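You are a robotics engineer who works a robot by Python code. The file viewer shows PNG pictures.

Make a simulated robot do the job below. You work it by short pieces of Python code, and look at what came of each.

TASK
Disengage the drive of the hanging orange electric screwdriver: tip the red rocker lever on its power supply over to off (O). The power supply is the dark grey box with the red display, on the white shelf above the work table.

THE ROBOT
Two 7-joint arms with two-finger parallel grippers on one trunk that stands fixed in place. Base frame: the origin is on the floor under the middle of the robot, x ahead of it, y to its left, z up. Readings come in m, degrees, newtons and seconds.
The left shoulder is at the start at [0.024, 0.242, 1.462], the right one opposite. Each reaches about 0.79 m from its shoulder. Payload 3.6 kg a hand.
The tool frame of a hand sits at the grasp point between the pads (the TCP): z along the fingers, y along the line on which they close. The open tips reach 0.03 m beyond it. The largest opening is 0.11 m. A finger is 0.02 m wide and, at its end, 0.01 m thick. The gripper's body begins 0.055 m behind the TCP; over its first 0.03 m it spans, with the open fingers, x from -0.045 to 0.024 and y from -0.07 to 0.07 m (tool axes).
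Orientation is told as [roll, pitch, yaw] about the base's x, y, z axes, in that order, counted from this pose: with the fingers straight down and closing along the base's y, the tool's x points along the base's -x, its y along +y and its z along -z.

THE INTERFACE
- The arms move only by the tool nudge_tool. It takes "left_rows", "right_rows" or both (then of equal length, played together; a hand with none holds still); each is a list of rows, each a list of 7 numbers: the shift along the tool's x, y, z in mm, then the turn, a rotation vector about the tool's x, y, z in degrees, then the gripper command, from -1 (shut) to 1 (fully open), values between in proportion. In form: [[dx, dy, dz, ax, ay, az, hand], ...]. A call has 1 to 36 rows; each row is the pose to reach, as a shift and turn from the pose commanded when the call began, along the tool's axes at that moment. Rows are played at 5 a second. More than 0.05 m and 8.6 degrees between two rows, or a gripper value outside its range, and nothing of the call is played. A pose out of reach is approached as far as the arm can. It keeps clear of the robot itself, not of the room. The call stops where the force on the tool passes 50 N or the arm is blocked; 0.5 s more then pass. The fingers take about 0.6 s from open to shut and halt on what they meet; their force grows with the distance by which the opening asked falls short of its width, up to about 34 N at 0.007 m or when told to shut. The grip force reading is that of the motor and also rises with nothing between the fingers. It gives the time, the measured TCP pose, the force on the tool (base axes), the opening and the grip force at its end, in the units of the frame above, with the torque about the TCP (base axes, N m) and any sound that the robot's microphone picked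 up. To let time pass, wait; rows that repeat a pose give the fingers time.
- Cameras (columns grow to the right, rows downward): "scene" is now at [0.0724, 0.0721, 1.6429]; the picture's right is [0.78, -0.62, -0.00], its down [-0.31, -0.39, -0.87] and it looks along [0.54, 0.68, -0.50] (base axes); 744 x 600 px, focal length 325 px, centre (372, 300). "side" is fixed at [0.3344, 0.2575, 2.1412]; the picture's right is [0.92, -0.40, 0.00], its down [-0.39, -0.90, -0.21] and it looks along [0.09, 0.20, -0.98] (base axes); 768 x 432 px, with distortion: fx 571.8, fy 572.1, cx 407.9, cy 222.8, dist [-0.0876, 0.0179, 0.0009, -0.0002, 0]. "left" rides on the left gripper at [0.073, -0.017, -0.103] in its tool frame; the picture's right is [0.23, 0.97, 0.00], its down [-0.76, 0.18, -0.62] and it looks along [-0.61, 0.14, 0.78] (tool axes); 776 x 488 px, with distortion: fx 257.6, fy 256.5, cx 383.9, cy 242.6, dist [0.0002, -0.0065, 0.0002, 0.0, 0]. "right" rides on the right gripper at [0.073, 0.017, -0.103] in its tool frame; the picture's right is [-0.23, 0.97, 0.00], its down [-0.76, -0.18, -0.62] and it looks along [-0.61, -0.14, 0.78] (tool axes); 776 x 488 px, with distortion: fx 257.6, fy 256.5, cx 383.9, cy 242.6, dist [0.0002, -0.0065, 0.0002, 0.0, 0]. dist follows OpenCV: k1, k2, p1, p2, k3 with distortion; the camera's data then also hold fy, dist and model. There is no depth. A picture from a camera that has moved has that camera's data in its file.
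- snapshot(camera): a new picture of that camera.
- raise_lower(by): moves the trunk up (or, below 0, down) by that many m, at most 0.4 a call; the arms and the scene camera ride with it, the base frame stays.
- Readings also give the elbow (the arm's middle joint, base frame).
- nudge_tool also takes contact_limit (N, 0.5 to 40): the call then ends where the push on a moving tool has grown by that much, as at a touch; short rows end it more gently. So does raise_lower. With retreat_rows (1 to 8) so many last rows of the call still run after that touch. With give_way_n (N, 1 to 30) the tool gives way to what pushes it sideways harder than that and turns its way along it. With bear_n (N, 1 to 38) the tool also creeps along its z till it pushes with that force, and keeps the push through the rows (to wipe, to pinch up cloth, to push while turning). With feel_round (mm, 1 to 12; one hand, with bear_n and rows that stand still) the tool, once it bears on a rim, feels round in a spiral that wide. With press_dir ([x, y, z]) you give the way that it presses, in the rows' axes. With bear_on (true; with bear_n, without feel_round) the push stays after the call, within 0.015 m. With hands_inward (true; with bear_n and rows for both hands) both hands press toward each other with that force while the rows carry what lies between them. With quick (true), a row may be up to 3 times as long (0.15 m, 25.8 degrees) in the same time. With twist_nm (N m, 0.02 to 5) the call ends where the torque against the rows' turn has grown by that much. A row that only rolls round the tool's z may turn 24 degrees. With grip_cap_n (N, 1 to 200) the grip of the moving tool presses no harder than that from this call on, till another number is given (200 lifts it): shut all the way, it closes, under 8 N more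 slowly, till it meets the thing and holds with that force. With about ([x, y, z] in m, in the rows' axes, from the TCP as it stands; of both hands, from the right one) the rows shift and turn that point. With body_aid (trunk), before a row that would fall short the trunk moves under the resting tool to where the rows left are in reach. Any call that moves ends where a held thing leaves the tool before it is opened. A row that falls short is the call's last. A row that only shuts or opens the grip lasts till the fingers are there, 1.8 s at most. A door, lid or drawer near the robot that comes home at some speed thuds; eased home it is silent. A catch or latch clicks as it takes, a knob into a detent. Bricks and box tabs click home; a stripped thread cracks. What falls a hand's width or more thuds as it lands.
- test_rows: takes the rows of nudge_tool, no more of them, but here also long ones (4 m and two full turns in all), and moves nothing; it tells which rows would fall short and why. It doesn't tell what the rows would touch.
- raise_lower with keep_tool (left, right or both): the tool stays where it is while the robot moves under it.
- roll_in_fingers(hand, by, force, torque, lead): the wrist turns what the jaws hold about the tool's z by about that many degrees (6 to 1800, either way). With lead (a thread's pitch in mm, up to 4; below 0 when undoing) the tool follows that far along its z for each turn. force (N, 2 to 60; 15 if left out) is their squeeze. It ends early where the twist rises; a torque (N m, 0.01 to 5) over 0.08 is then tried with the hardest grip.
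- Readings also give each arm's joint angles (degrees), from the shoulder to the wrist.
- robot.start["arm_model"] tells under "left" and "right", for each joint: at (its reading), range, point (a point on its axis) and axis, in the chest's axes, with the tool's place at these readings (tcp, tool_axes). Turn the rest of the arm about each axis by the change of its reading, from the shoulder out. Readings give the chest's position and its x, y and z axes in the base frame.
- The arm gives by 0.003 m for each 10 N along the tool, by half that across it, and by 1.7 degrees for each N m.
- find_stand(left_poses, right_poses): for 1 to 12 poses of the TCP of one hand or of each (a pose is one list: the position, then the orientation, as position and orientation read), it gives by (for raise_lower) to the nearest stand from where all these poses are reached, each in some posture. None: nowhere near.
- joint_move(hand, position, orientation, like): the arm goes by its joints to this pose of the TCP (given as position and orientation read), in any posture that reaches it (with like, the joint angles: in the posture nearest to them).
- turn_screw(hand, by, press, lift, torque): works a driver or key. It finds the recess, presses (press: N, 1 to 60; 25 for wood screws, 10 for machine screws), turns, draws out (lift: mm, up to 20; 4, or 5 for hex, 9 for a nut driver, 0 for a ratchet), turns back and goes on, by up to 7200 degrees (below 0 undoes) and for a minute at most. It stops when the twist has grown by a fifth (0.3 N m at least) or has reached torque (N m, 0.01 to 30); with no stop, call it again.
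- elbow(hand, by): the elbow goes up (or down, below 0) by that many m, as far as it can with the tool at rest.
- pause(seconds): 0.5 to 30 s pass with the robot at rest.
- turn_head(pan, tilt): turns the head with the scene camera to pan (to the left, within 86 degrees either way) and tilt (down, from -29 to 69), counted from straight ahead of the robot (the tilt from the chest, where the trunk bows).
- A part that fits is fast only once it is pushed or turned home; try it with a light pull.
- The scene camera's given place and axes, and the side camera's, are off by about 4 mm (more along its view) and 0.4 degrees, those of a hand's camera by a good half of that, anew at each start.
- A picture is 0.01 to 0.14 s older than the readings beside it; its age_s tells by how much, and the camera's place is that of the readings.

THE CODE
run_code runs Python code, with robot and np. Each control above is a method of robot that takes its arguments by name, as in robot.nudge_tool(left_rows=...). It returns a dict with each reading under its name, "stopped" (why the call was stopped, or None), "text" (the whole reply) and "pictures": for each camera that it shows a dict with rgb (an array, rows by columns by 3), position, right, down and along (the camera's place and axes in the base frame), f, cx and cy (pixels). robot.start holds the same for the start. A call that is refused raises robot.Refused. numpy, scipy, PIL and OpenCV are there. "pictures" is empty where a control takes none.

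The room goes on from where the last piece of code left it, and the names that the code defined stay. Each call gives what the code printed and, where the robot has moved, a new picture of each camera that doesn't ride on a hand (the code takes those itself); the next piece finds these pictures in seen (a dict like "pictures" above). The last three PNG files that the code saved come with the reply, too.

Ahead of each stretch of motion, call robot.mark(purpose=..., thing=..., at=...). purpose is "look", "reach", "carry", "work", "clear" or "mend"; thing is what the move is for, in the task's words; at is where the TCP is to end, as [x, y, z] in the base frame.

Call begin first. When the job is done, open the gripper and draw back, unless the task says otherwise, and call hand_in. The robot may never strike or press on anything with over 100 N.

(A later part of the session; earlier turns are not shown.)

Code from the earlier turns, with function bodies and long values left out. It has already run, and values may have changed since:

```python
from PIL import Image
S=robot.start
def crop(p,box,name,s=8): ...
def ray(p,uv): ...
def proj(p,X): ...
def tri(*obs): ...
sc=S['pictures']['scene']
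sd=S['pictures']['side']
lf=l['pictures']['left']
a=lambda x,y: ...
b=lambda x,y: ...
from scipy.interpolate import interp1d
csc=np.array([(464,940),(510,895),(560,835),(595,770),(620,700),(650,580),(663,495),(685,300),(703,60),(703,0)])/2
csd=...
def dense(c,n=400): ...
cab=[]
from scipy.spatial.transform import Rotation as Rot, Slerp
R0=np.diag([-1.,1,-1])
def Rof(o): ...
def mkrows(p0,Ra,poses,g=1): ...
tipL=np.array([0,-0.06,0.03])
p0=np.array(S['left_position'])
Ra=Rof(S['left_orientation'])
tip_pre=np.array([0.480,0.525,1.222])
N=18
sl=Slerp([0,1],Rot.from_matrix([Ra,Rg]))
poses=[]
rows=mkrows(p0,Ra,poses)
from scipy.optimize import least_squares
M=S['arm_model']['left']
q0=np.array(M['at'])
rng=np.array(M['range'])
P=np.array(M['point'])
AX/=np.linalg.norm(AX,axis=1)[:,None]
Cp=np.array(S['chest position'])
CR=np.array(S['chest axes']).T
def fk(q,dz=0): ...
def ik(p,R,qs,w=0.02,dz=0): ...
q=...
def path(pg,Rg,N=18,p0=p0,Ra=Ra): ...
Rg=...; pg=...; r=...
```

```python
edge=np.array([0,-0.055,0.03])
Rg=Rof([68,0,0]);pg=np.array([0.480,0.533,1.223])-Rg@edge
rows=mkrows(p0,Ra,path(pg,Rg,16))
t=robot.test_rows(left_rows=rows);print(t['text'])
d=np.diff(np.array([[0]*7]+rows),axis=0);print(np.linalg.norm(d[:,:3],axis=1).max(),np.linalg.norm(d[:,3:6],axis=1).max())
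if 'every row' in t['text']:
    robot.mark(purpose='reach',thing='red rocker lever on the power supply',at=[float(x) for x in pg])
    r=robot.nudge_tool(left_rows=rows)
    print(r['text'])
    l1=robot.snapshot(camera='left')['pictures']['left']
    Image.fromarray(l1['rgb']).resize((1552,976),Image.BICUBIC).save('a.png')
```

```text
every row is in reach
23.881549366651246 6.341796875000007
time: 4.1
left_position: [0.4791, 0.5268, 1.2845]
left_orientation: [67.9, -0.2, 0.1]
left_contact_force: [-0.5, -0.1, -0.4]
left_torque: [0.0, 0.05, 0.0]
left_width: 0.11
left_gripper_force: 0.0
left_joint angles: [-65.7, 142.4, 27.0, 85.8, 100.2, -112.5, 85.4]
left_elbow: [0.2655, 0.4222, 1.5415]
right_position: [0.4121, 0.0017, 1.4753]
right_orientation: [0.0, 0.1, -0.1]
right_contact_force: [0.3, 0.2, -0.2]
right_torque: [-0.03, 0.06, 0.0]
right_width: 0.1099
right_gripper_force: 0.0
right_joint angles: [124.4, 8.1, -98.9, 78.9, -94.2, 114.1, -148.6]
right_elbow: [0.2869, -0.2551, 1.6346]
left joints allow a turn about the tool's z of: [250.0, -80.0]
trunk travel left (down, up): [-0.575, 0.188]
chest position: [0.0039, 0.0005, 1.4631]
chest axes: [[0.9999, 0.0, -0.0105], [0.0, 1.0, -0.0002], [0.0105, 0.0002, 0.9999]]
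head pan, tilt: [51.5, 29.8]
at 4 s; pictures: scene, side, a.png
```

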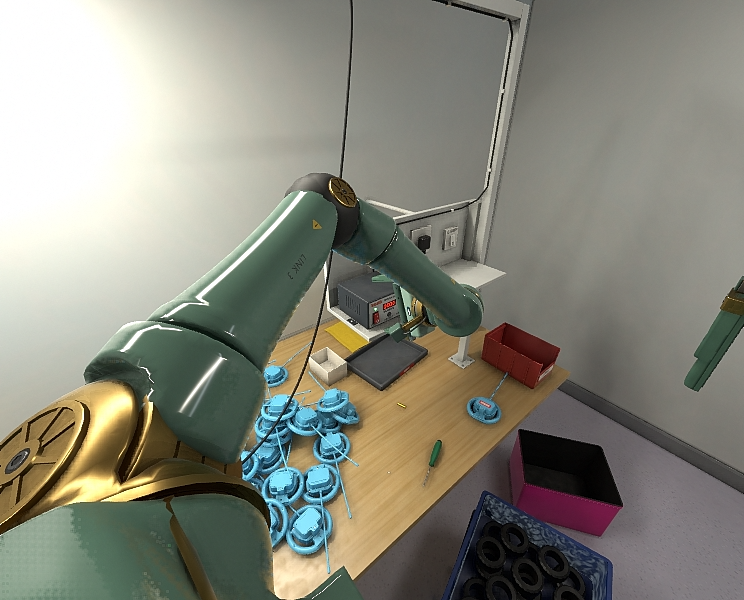

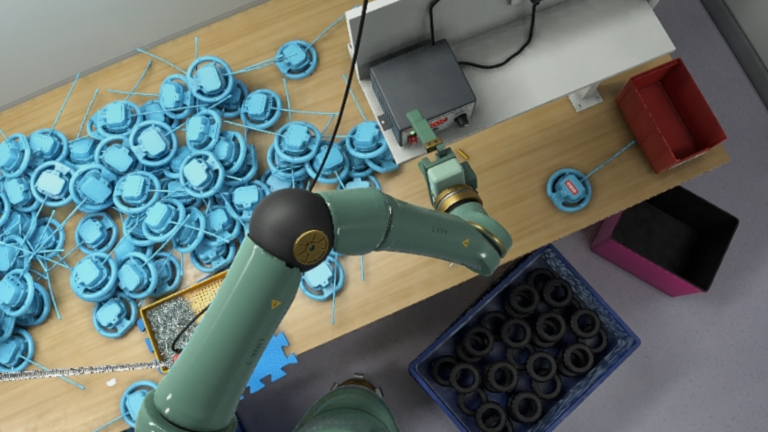

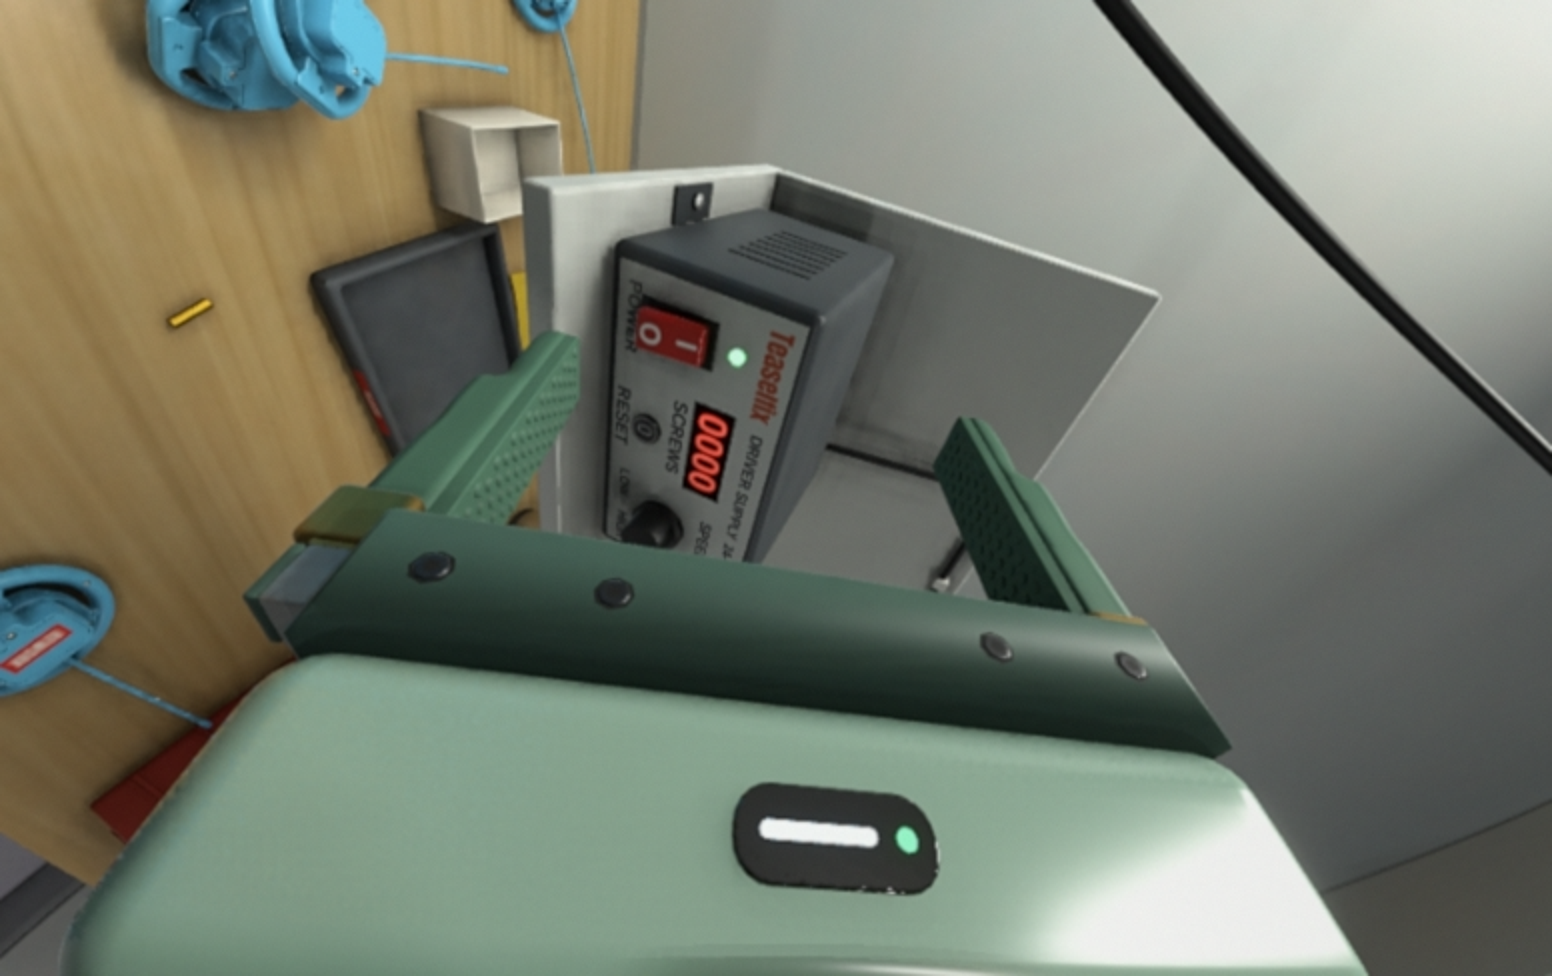

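```python
r1=r
print({a_:b_ for a_,b_ in l1.items() if a_!='rgb'})
p1=np.array(r1['left_position']);R1=Rof(r1['left_orientation'])
crop(l1,(255,130,385,215),'a.png',11)
crop(l1,(450,190,530,260),'b.png',11)
for y in (-0.055,-0.065,0.055,0.065):
    for x in (0.01,-0.01):
        X=p1+R1@np.array([x,y,0.03]);u=proj(l1,X)[0]
        print(x,y,X,u,(u+.5-[255,130])*11 if y<0 else (u+.5-[450,190])*11)
s1=seen['scene'];d1=seen['side']
crop(s1,(355,265,425,345),'c.png',12)
```

```text
{'position': array([0.4072, 0.4229, 1.3089]), 'right': array([-0.231 ,  0.3658,  0.9016]), 'down': array([ 0.7616, -0.5088,  0.4015]), 'along': array([ 0.6055,  0.7794, -0.161 ]), 'f': 257.6, 'cx': 383.9, 'cy': 242.6, 'fy': 256.5, 'dist': array([ 0.0002, -0.0065,  0.0002,  0.    ,  0.    ]), 'model': 'radial', 'age_s': 0.038}
0.01 -0.055 [0.4693 0.5339 1.2222] [287.1119 160.9552] [358.7306 346.0067]
-0.01 -0.055 [0.4893 0.5339 1.2223] [287.1149 193.5534] [358.7636 704.587 ]
0.01 -0.065 [0.4693 0.5301 1.213 ] [267.7874 156.8016] [146.161  300.3178]
-0.01 -0.065 [0.4893 0.5302 1.213 ] [269.353  190.0363] [163.3833 665.899 ]
0.01 0.055 [0.4689 0.5753 1.3241] [476.4739 201.824 ] [296.7128 135.5638]
-0.01 0.055 [0.4889 0.5753 1.3242] [462.6522 228.3818] [144.6744 427.6995]
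0.01 0.065 [0.4688 0.579  1.3334] [491.7941 205.1394] [465.2352 172.0334]
-0.01 0.065 [0.4888 0.5791 1.3335] [476.9847 231.2294] [302.3322 459.0232]
at 4 s; pictures: a.png, b.png, c.png
```

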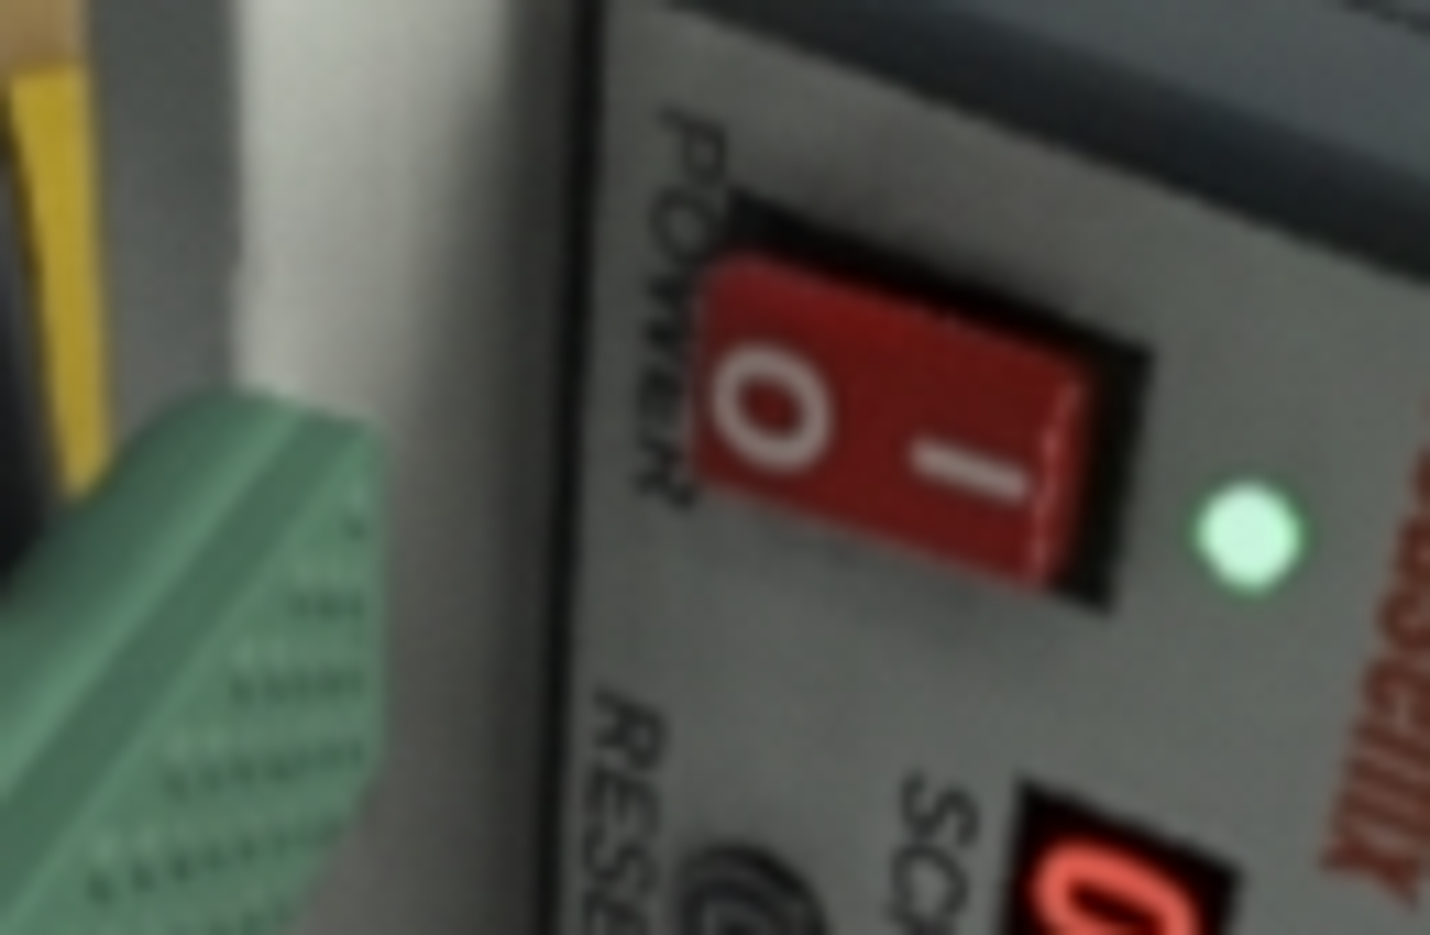

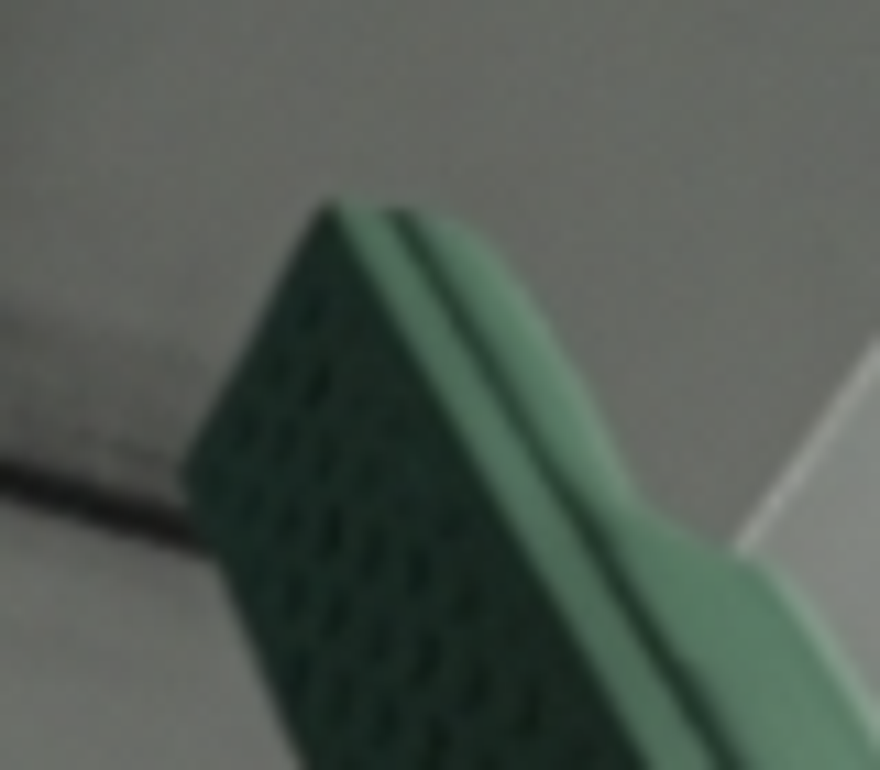

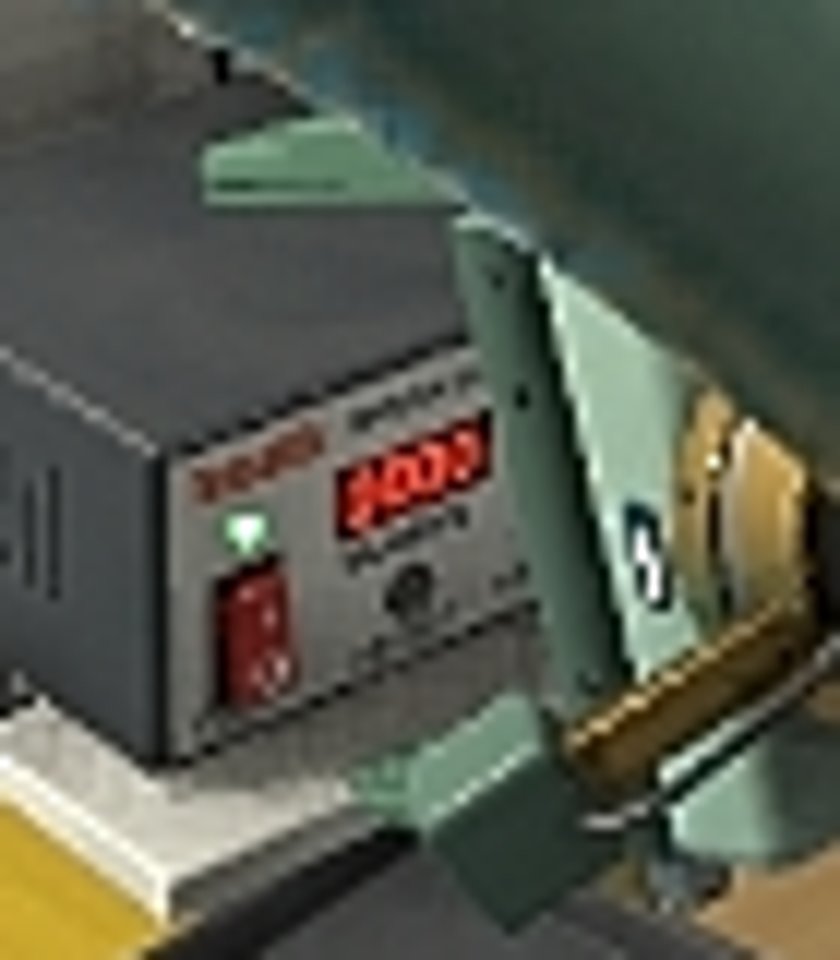

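```python
A=lambda x,y:(255+x/11-.5,130+y/11-.5)
B=lambda x,y:(450+x/11-.5,190+y/11-.5)
H=lambda x,y:(x/2-.5,y/2-.5)
Cc=lambda x,y:(400+x/7-.5,170+y/7-.5)
F=lambda x,y:(315+x/10-.5,190+y/10-.5)
G=lambda x,y:(355+x/12-.5,265+y/12-.5)
Z=lambda x,y:(362+x/25-.5,300+y/25-.5)
cams={'sc':(sc,0),'s1':(s1,0),'sd':(sd,1),'lf':(lf,2),'l1':(l1,2)}
obs={'led':[('sc',Z(337,215)),('sd',b(368,718)),('lf',Cc(283,408)),('l1',A(1250,535)),('s1',G(245,530))],
'O':[('sc',Z(392,510)),('sd',b(376,789)),('l1',A(770,408)),('s1',G(272,678))],
'I':[('sc',Z(388,402)),('sd',b(375,763)),('l1',A(970,472)),('s1',G(270,616))],
'TFL':[('sc',a(388,420)),('sd',b(283,703)),('lf',Cc(340,397)),('l1',H(820,320))],
'shelfc':[('sc',a(392,712)),('sd',b(265,945)),('lf',Cc(207,122)),('l1',H(549,189))],
'disp':[('sc',a(555,432)),('sd',b(531,657)),('lf',Cc(220,540)),('l1',H(708,452))],
'reset':[('sc',a(553,511)),('sd',b(527,700)),('lf',Cc(203,470)),('l1',H(646,429))],
'screw':[('sd',b(160,644)),('lf',Cc(511,235)),('l1',H(699,201))],
'TBL':[('sc',a(146,265)),('sd',b(76,266)),('l1',H(893,256))],
}
fing=[('l1',p1,R1,(1,-1),A(380,425)),('l1',p1,R1,(-1,-1),A(380,765)),('l1',p1,R1,(1,1),B(330,200)),('l1',p1,R1,(-1,1),B(182,475)),
('sc',p0,Ra,(1,1),F(165,573)),('sc',p0,Ra,(-1,1),F(260,555)),('s1',p1,R1,(1,1),G(205,205))]
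names=list(obs)
X0=np.array([tri(*[(cams[c][0],u) for c,u in obs[n]])[0] for n in names])
def adj(c,e):
    p,i=cams[c];Rm=np.stack([p['right'],p['down'],p['along']],1)
    q=dict(p);q['position']=p['position']+Rm@e[i,:3]/1000
    Rn=Rm@Rot.from_rotvec(e[i,3:],degrees=True).as_matrix()
    q['right'],q['down'],q['along']=Rn.T
    return q
sig=np.array([[3,3,5,.3,.3,.3],[3,3,5,.3,.3,.3],[2,2,3,.2,.2,.2]])
def res(v):
    e=v[:18].reshape(3,6);w,Lz=v[18:20];X=v[20:].reshape(-1,3)
    cc={c:adj(c,e) for c in cams};o=[(e/sig).ravel(),[(w-10)/.7,(Lz-30)/1.]]
    for n,x in zip(names,X):
        for c,u in obs[n]: o.append((proj(cc[c],x)[0]-u)/(.6 if c!='l1' else .8))
    for c,p,R,(sx,sy),u in fing:
        o.append((proj(cc[c],p+R@np.array([sx*w,sy*55,Lz])/1000)[0]-u)/.7)
    return np.concatenate(o)
sol=least_squares(res,np.r_[np.zeros(18),10,30,X0.ravel()],x_scale=np.r_[np.ones(20),np.ones(X0.size)*.001])
e=sol.x[:18].reshape(3,6);print(e,sol.x[18:20],np.abs(sol.fun).max(),np.sqrt(np.mean(sol.fun**2)))
cov=np.linalg.inv(sol.jac.T@sol.jac);sd_=np.sqrt(np.diag(cov))[20:].reshape(-1,3)
XX=dict(zip(names,sol.x[20:].reshape(-1,3)))
for n,x0,s_ in zip(names,X0,sd_): print(n,x0,XX[n],s_*1000)
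L1=adj('l1',e)
def ony(p,u,y):
    o,v=ray(p,u);return o+v*(y-o[1])/v[1]
yp=XX['disp'][1]
for u in ((735,190),(1155,350),(1110,615)): print('bezel',ony(L1,A(*u),yp))
for u in ((700,295),(695,480)): print('rocker low',ony(L1,A(*u),XX['O'][1]-.001))
for u in ((1070,385),(1030,585)): print('rocker top',ony(L1,A(*u),XX['I'][1]+.001))
```

```text
[[-0.1679 -1.9218  0.5182 -0.0245 -0.1315  0.1008]
 [-0.7077 -0.0232  1.7958  0.1147 -0.0268  0.027 ]
 [-1.4661 -3.0787 -1.0071 -0.3297 -0.0593  0.2254]] [ 9.5991 28.237 ] 2.416139631648425 0.597486727850955
led [0.4796 0.5738 1.2527] [0.4791 0.5749 1.2524] [0.8841 1.2437 0.7738]
O [0.4791 0.5641 1.2247] [0.4791 0.5671 1.2236] [1.065  1.6127 1.1463]
I [0.4794 0.5657 1.2371] [0.4792 0.5689 1.2362] [1.0215 1.55   0.9967]
TFL [0.4595 0.5756 1.2761] [0.4586 0.5767 1.2753] [0.6988 1.143  0.6243]
shelfc [0.4416 0.5502 1.1972] [0.4412 0.5504 1.1986] [0.7416 1.4123 1.3879]
disp [0.5218 0.574  1.2498] [0.5216 0.5754 1.2485] [1.13   1.2465 0.8454]
reset [0.5222 0.5737 1.2222] [0.5221 0.5746 1.2214] [1.2241 1.3541 1.0548]
screw [0.4487 0.63   1.205 ] [0.4491 0.6313 1.203 ] [0.7823 1.5522 1.1348]
TBL [0.4586 0.6955 1.2774] [0.4585 0.6987 1.2762] [0.8012 1.6625 0.8826]
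bezel [0.4706 0.5754 1.2151]
bezel [0.4704 0.5754 1.244 ]
bezel [0.488  0.5754 1.2441]
rocker low [0.4735 0.5661 1.2189]
rocker low [0.4851 0.5661 1.2195]
rocker top [0.4719 0.5699 1.2414]
rocker top [0.4852 0.5699 1.2409]
at 4 s; pictures: none, as the robot has not moved
```

```python
ds=[6,12,18,23,27,30,32,33.5,35,36.2,37.4,38.6,39.8,41]
rows=mkrows(pg,Rg,[(pg+np.array([0,d/1000,0]),Rg) for d in ds])
t=robot.test_rows(left_rows=rows);print(t['text'])
if 'every row' in t['text']:
    robot.mark(purpose='work',thing='red rocker lever on the power supply: press its O half',at=[float(x) for x in pg+[0,.039,0]])
    r=robot.nudge_tool(left_rows=rows,contact_limit=8)
    print(r['text'])
    l2=robot.snapshot(camera='left')['pictures']['left']
    Image.fromarray(l2['rgb']).resize((1552,976),Image.BICUBIC).save('a.png')
    crop(l2,(245,130,395,260),'b.png',8)
```

```text
every row is in reach
time: 7.3
left_position: [0.478, 0.5625, 1.2862]
left_orientation: [67.4, 0.0, 0.0]
left_contact_force: [-0.3, -6.9, -1.2]
left_torque: [-0.4, 0.0, 0.02]
left_width: 0.11
left_gripper_force: 0.0
left_joint angles: [-65.6, 138.4, 26.5, 82.8, 94.5, -107.5, 78.8]
left_elbow: [0.2555, 0.441, 1.5355]
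right_position: [0.4119, 0.0007, 1.4765]
right_orientation: [0.1, 0.1, -0.1]
right_contact_force: [-0.1, -0.3, -1.2]
right_torque: [0.02, 0.01, -0.02]
right_width: 0.1099
right_gripper_force: 0.1
right_joint angles: [124.4, 8.0, -98.9, 78.8, -94.1, 114.2, -148.6]
right_elbow: [0.2869, -0.2551, 1.6346]
left joints allow a turn about the tool's z of: [250.0, -90.0]
trunk travel left (down, up): [-0.575, 0.188]
chest position: [0.0047, -0.0006, 1.463]
chest axes: [[0.9999, -0.0002, -0.0106], [0.0003, 1.0, 0.001], [0.0106, -0.001, 0.9999]]
head pan, tilt: [51.5, 29.8]
heard: click
at 7 s; pictures: scene, side, a.png, b.png
```

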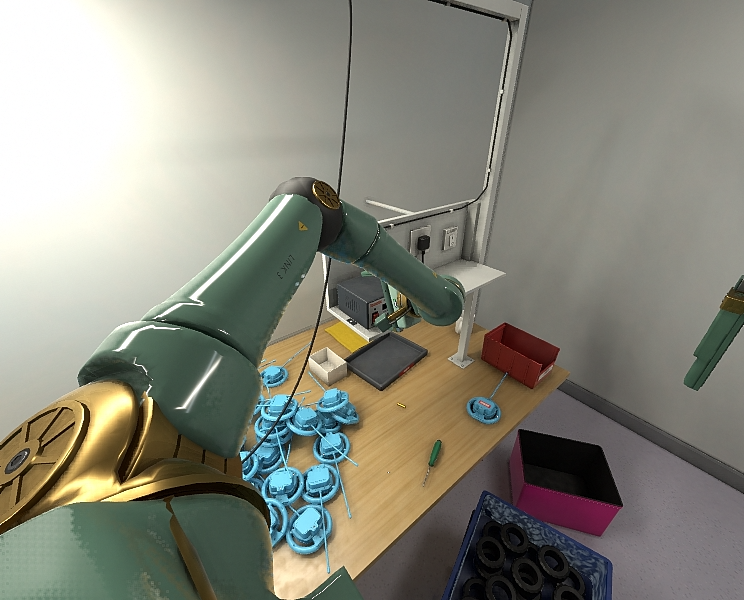

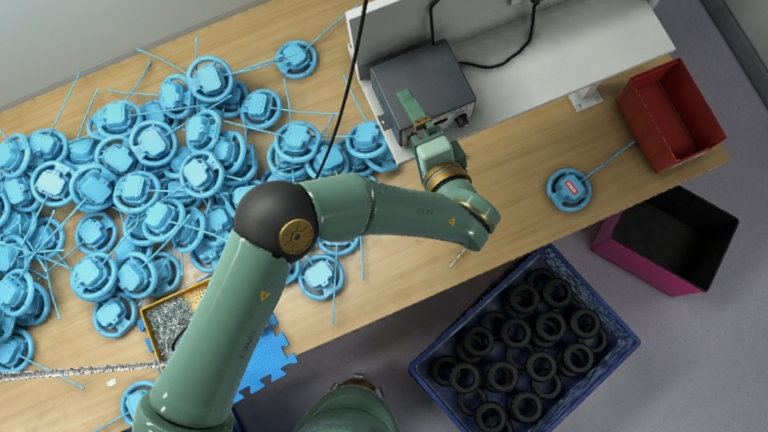

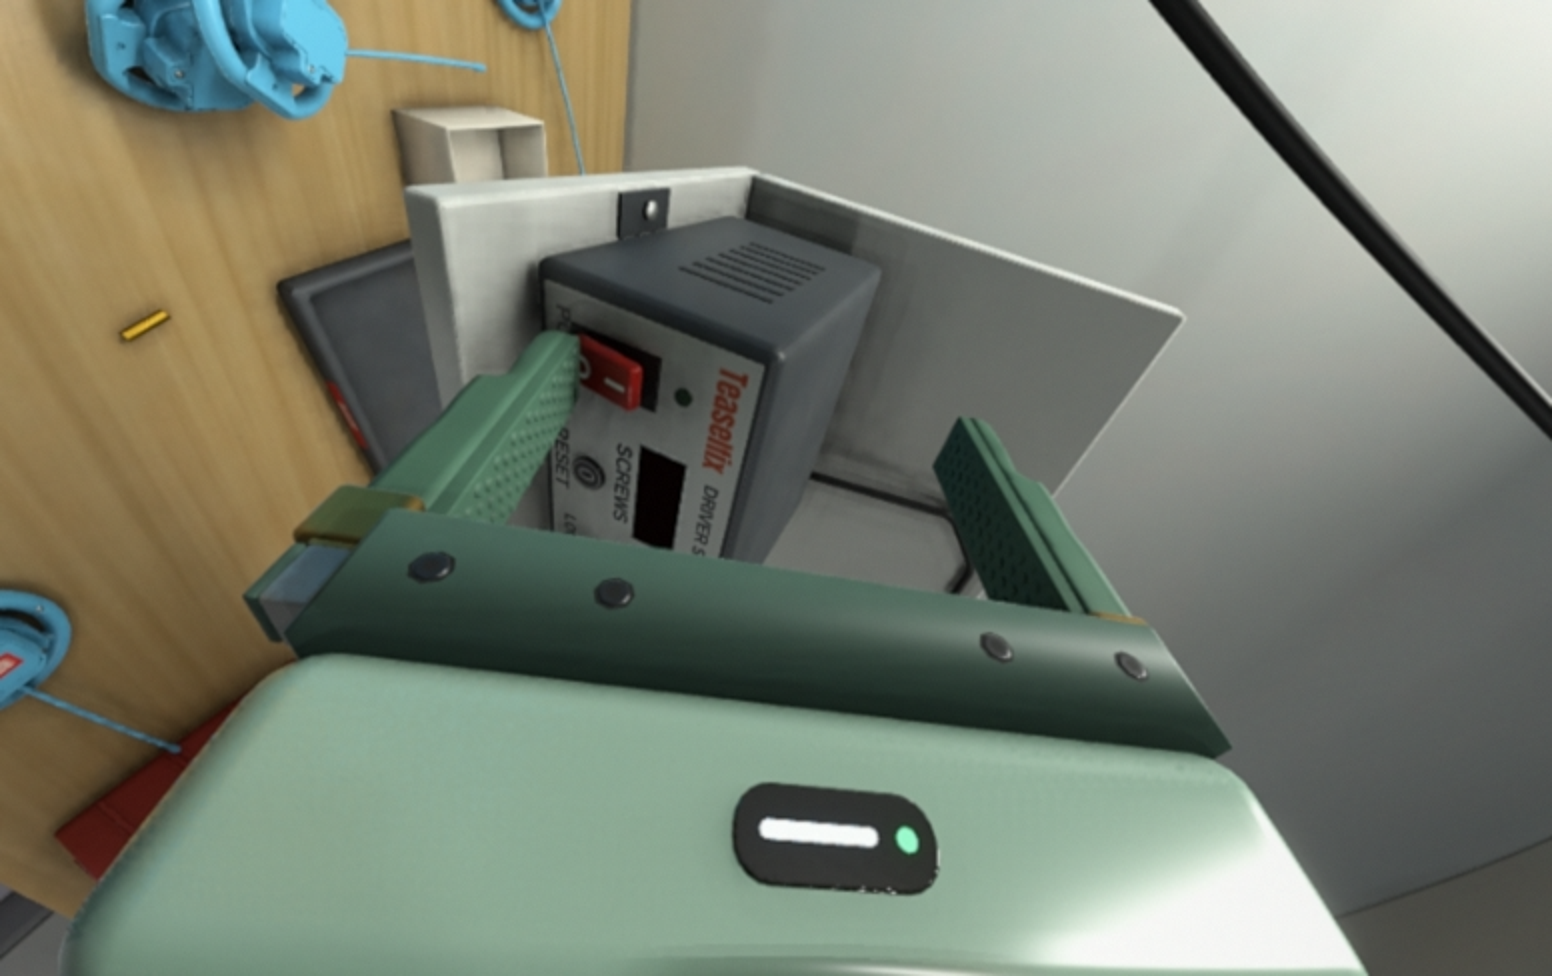

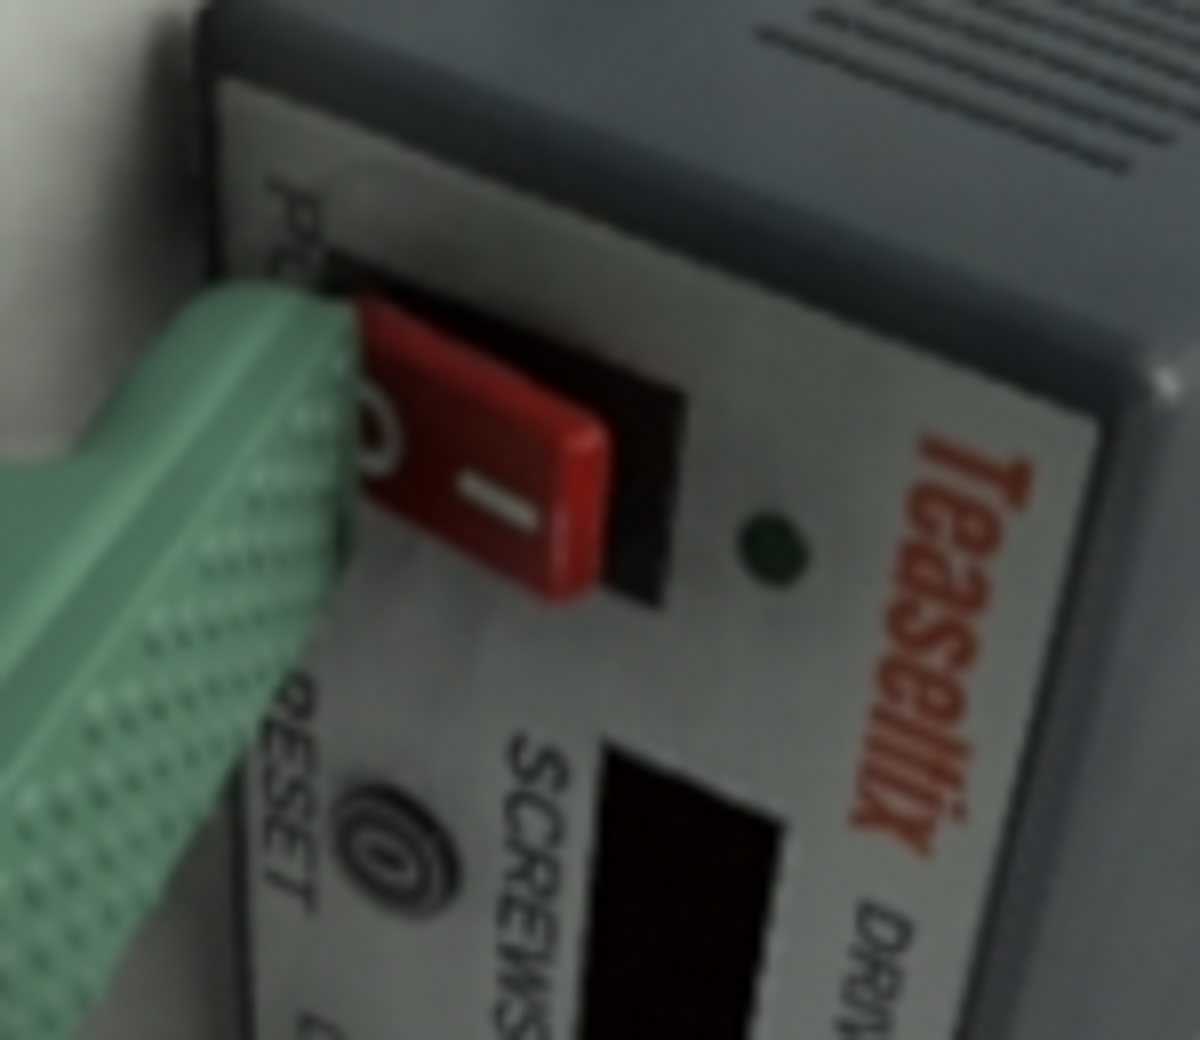

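```python
pc=pg+[0,.041,0]
offs=[(0,-.008,0),(0,-.022,.001),(-.002,-.042,.006),(-.007,-.064,.016),(-.014,-.085,.029),(-.021,-.102,.042),(-.027,-.114,.053),(-.03,-.12,.06)]
poses=[(pc+np.array(o),Rof([68-max(0,o[2])*130,0,0])) for o in offs]
rows=mkrows(pc,Rg,poses)
t=robot.test_rows(left_rows=rows);print(t['text'])
if 'every row' in t['text']:
    robot.mark(purpose='clear',thing='red rocker lever on the power supply',at=[float(x) for x in poses[-1][0]])
    r=robot.nudge_tool(left_rows=rows)
    print(r['text'])
    l3=robot.snapshot(camera='left')['pictures']['left']
    crop(l3,(300,110,480,280),'a.png',6)
    s3=robot.snapshot(camera='scene')['pictures']['scene']
    crop(s3,(320,250,440,350),'b.png')
```

```text
every row is in reach
time: 9.3
left_position: [0.45, 0.4476, 1.3458]
left_orientation: [59.9, 0.0, 0.0]
left_contact_force: [-0.6, 0.3, -0.6]
left_torque: [0.01, -0.01, 0.02]
left_width: 0.11
left_gripper_force: 0.0
left_joint angles: [-52.9, 142.1, 32.5, 100.9, 118.0, -124.9, 93.9]
left_elbow: [0.243, 0.4206, 1.5904]
right_position: [0.4107, 0.0024, 1.476]
right_orientation: [0.0, 0.1, -0.1]
right_contact_force: [-0.1, 0.5, -0.1]
right_torque: [-0.02, 0.0, 0.01]
right_width: 0.1099
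right_gripper_force: 0.1
right_joint angles: [124.7, 7.9, -98.9, 78.4, -94.0, 114.5, -149.0]
right_elbow: [0.2845, -0.256, 1.6351]
left joints allow a turn about the tool's z of: [280.0, -80.0]
trunk travel left (down, up): [-0.575, 0.188]
chest position: [0.0043, -0.0002, 1.4601]
chest axes: [[0.9999, 0.0, -0.011], [0.0, 1.0, -0.0003], [0.011, 0.0003, 0.9999]]
head pan, tilt: [51.5, 29.8]
at 9 s; pictures: scene, side, a.png, b.png
```

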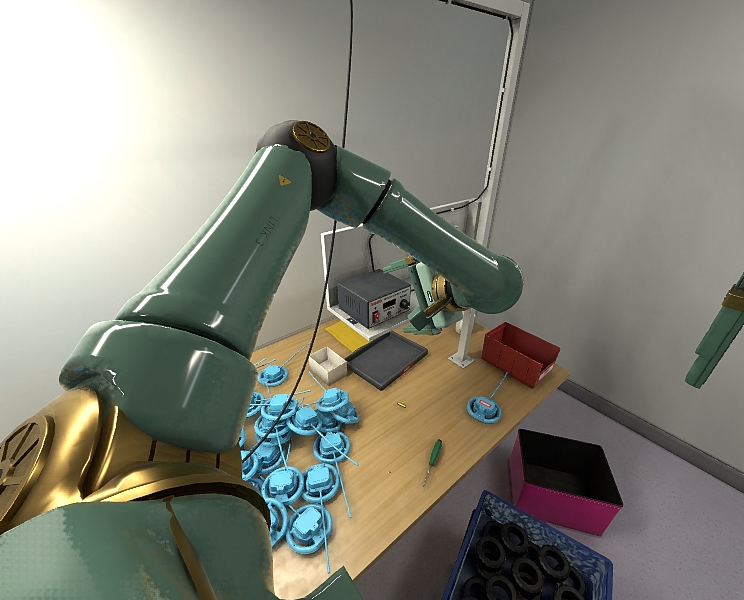

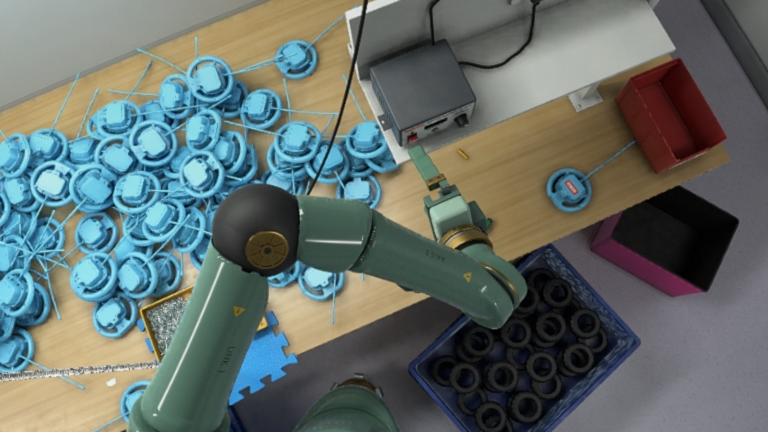

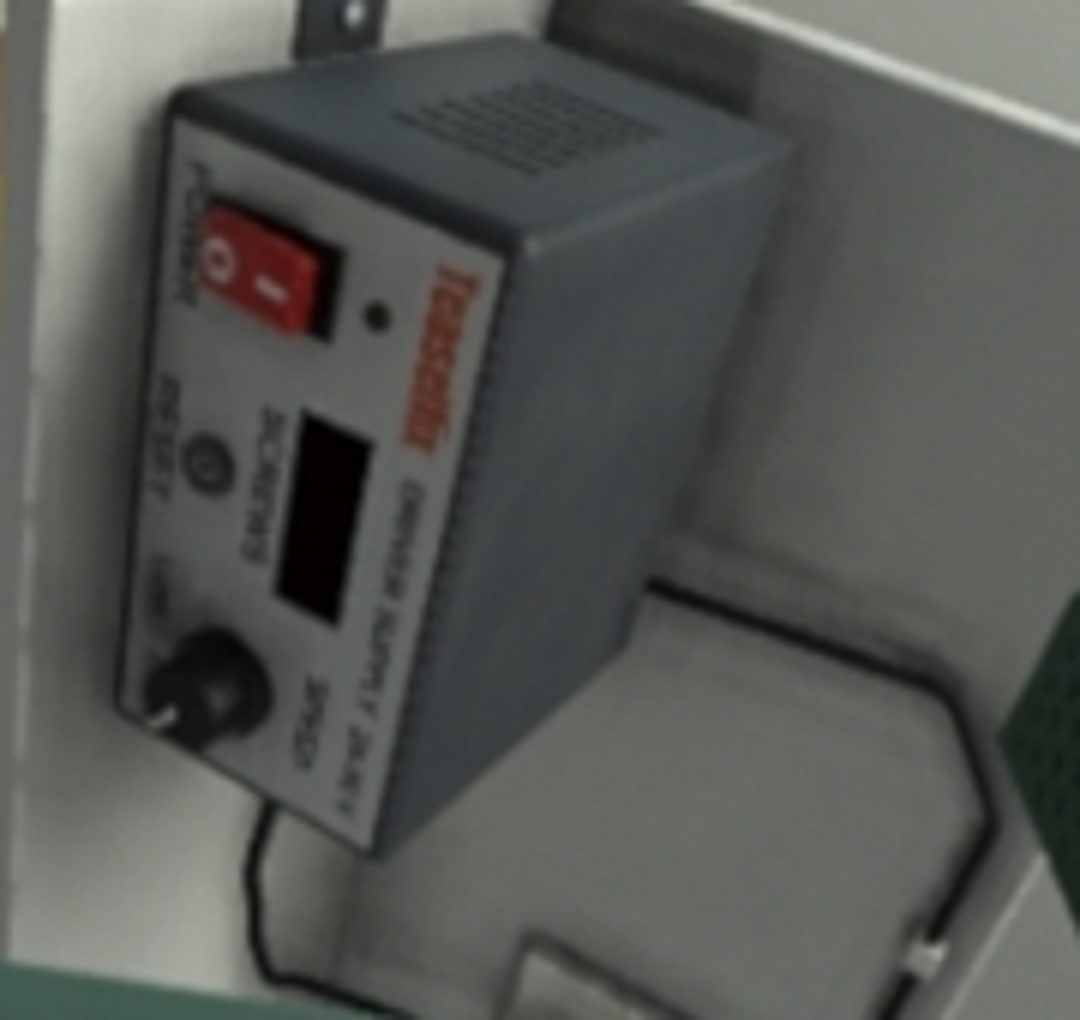

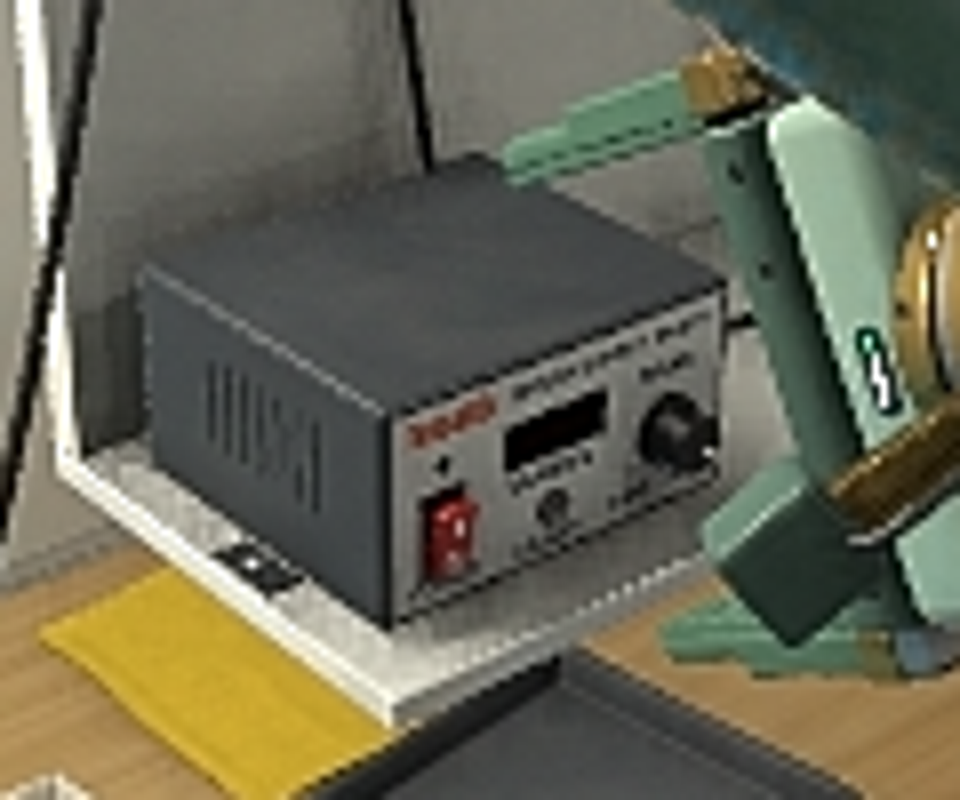

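Request:
hand_in()

```text
Handed in.
```

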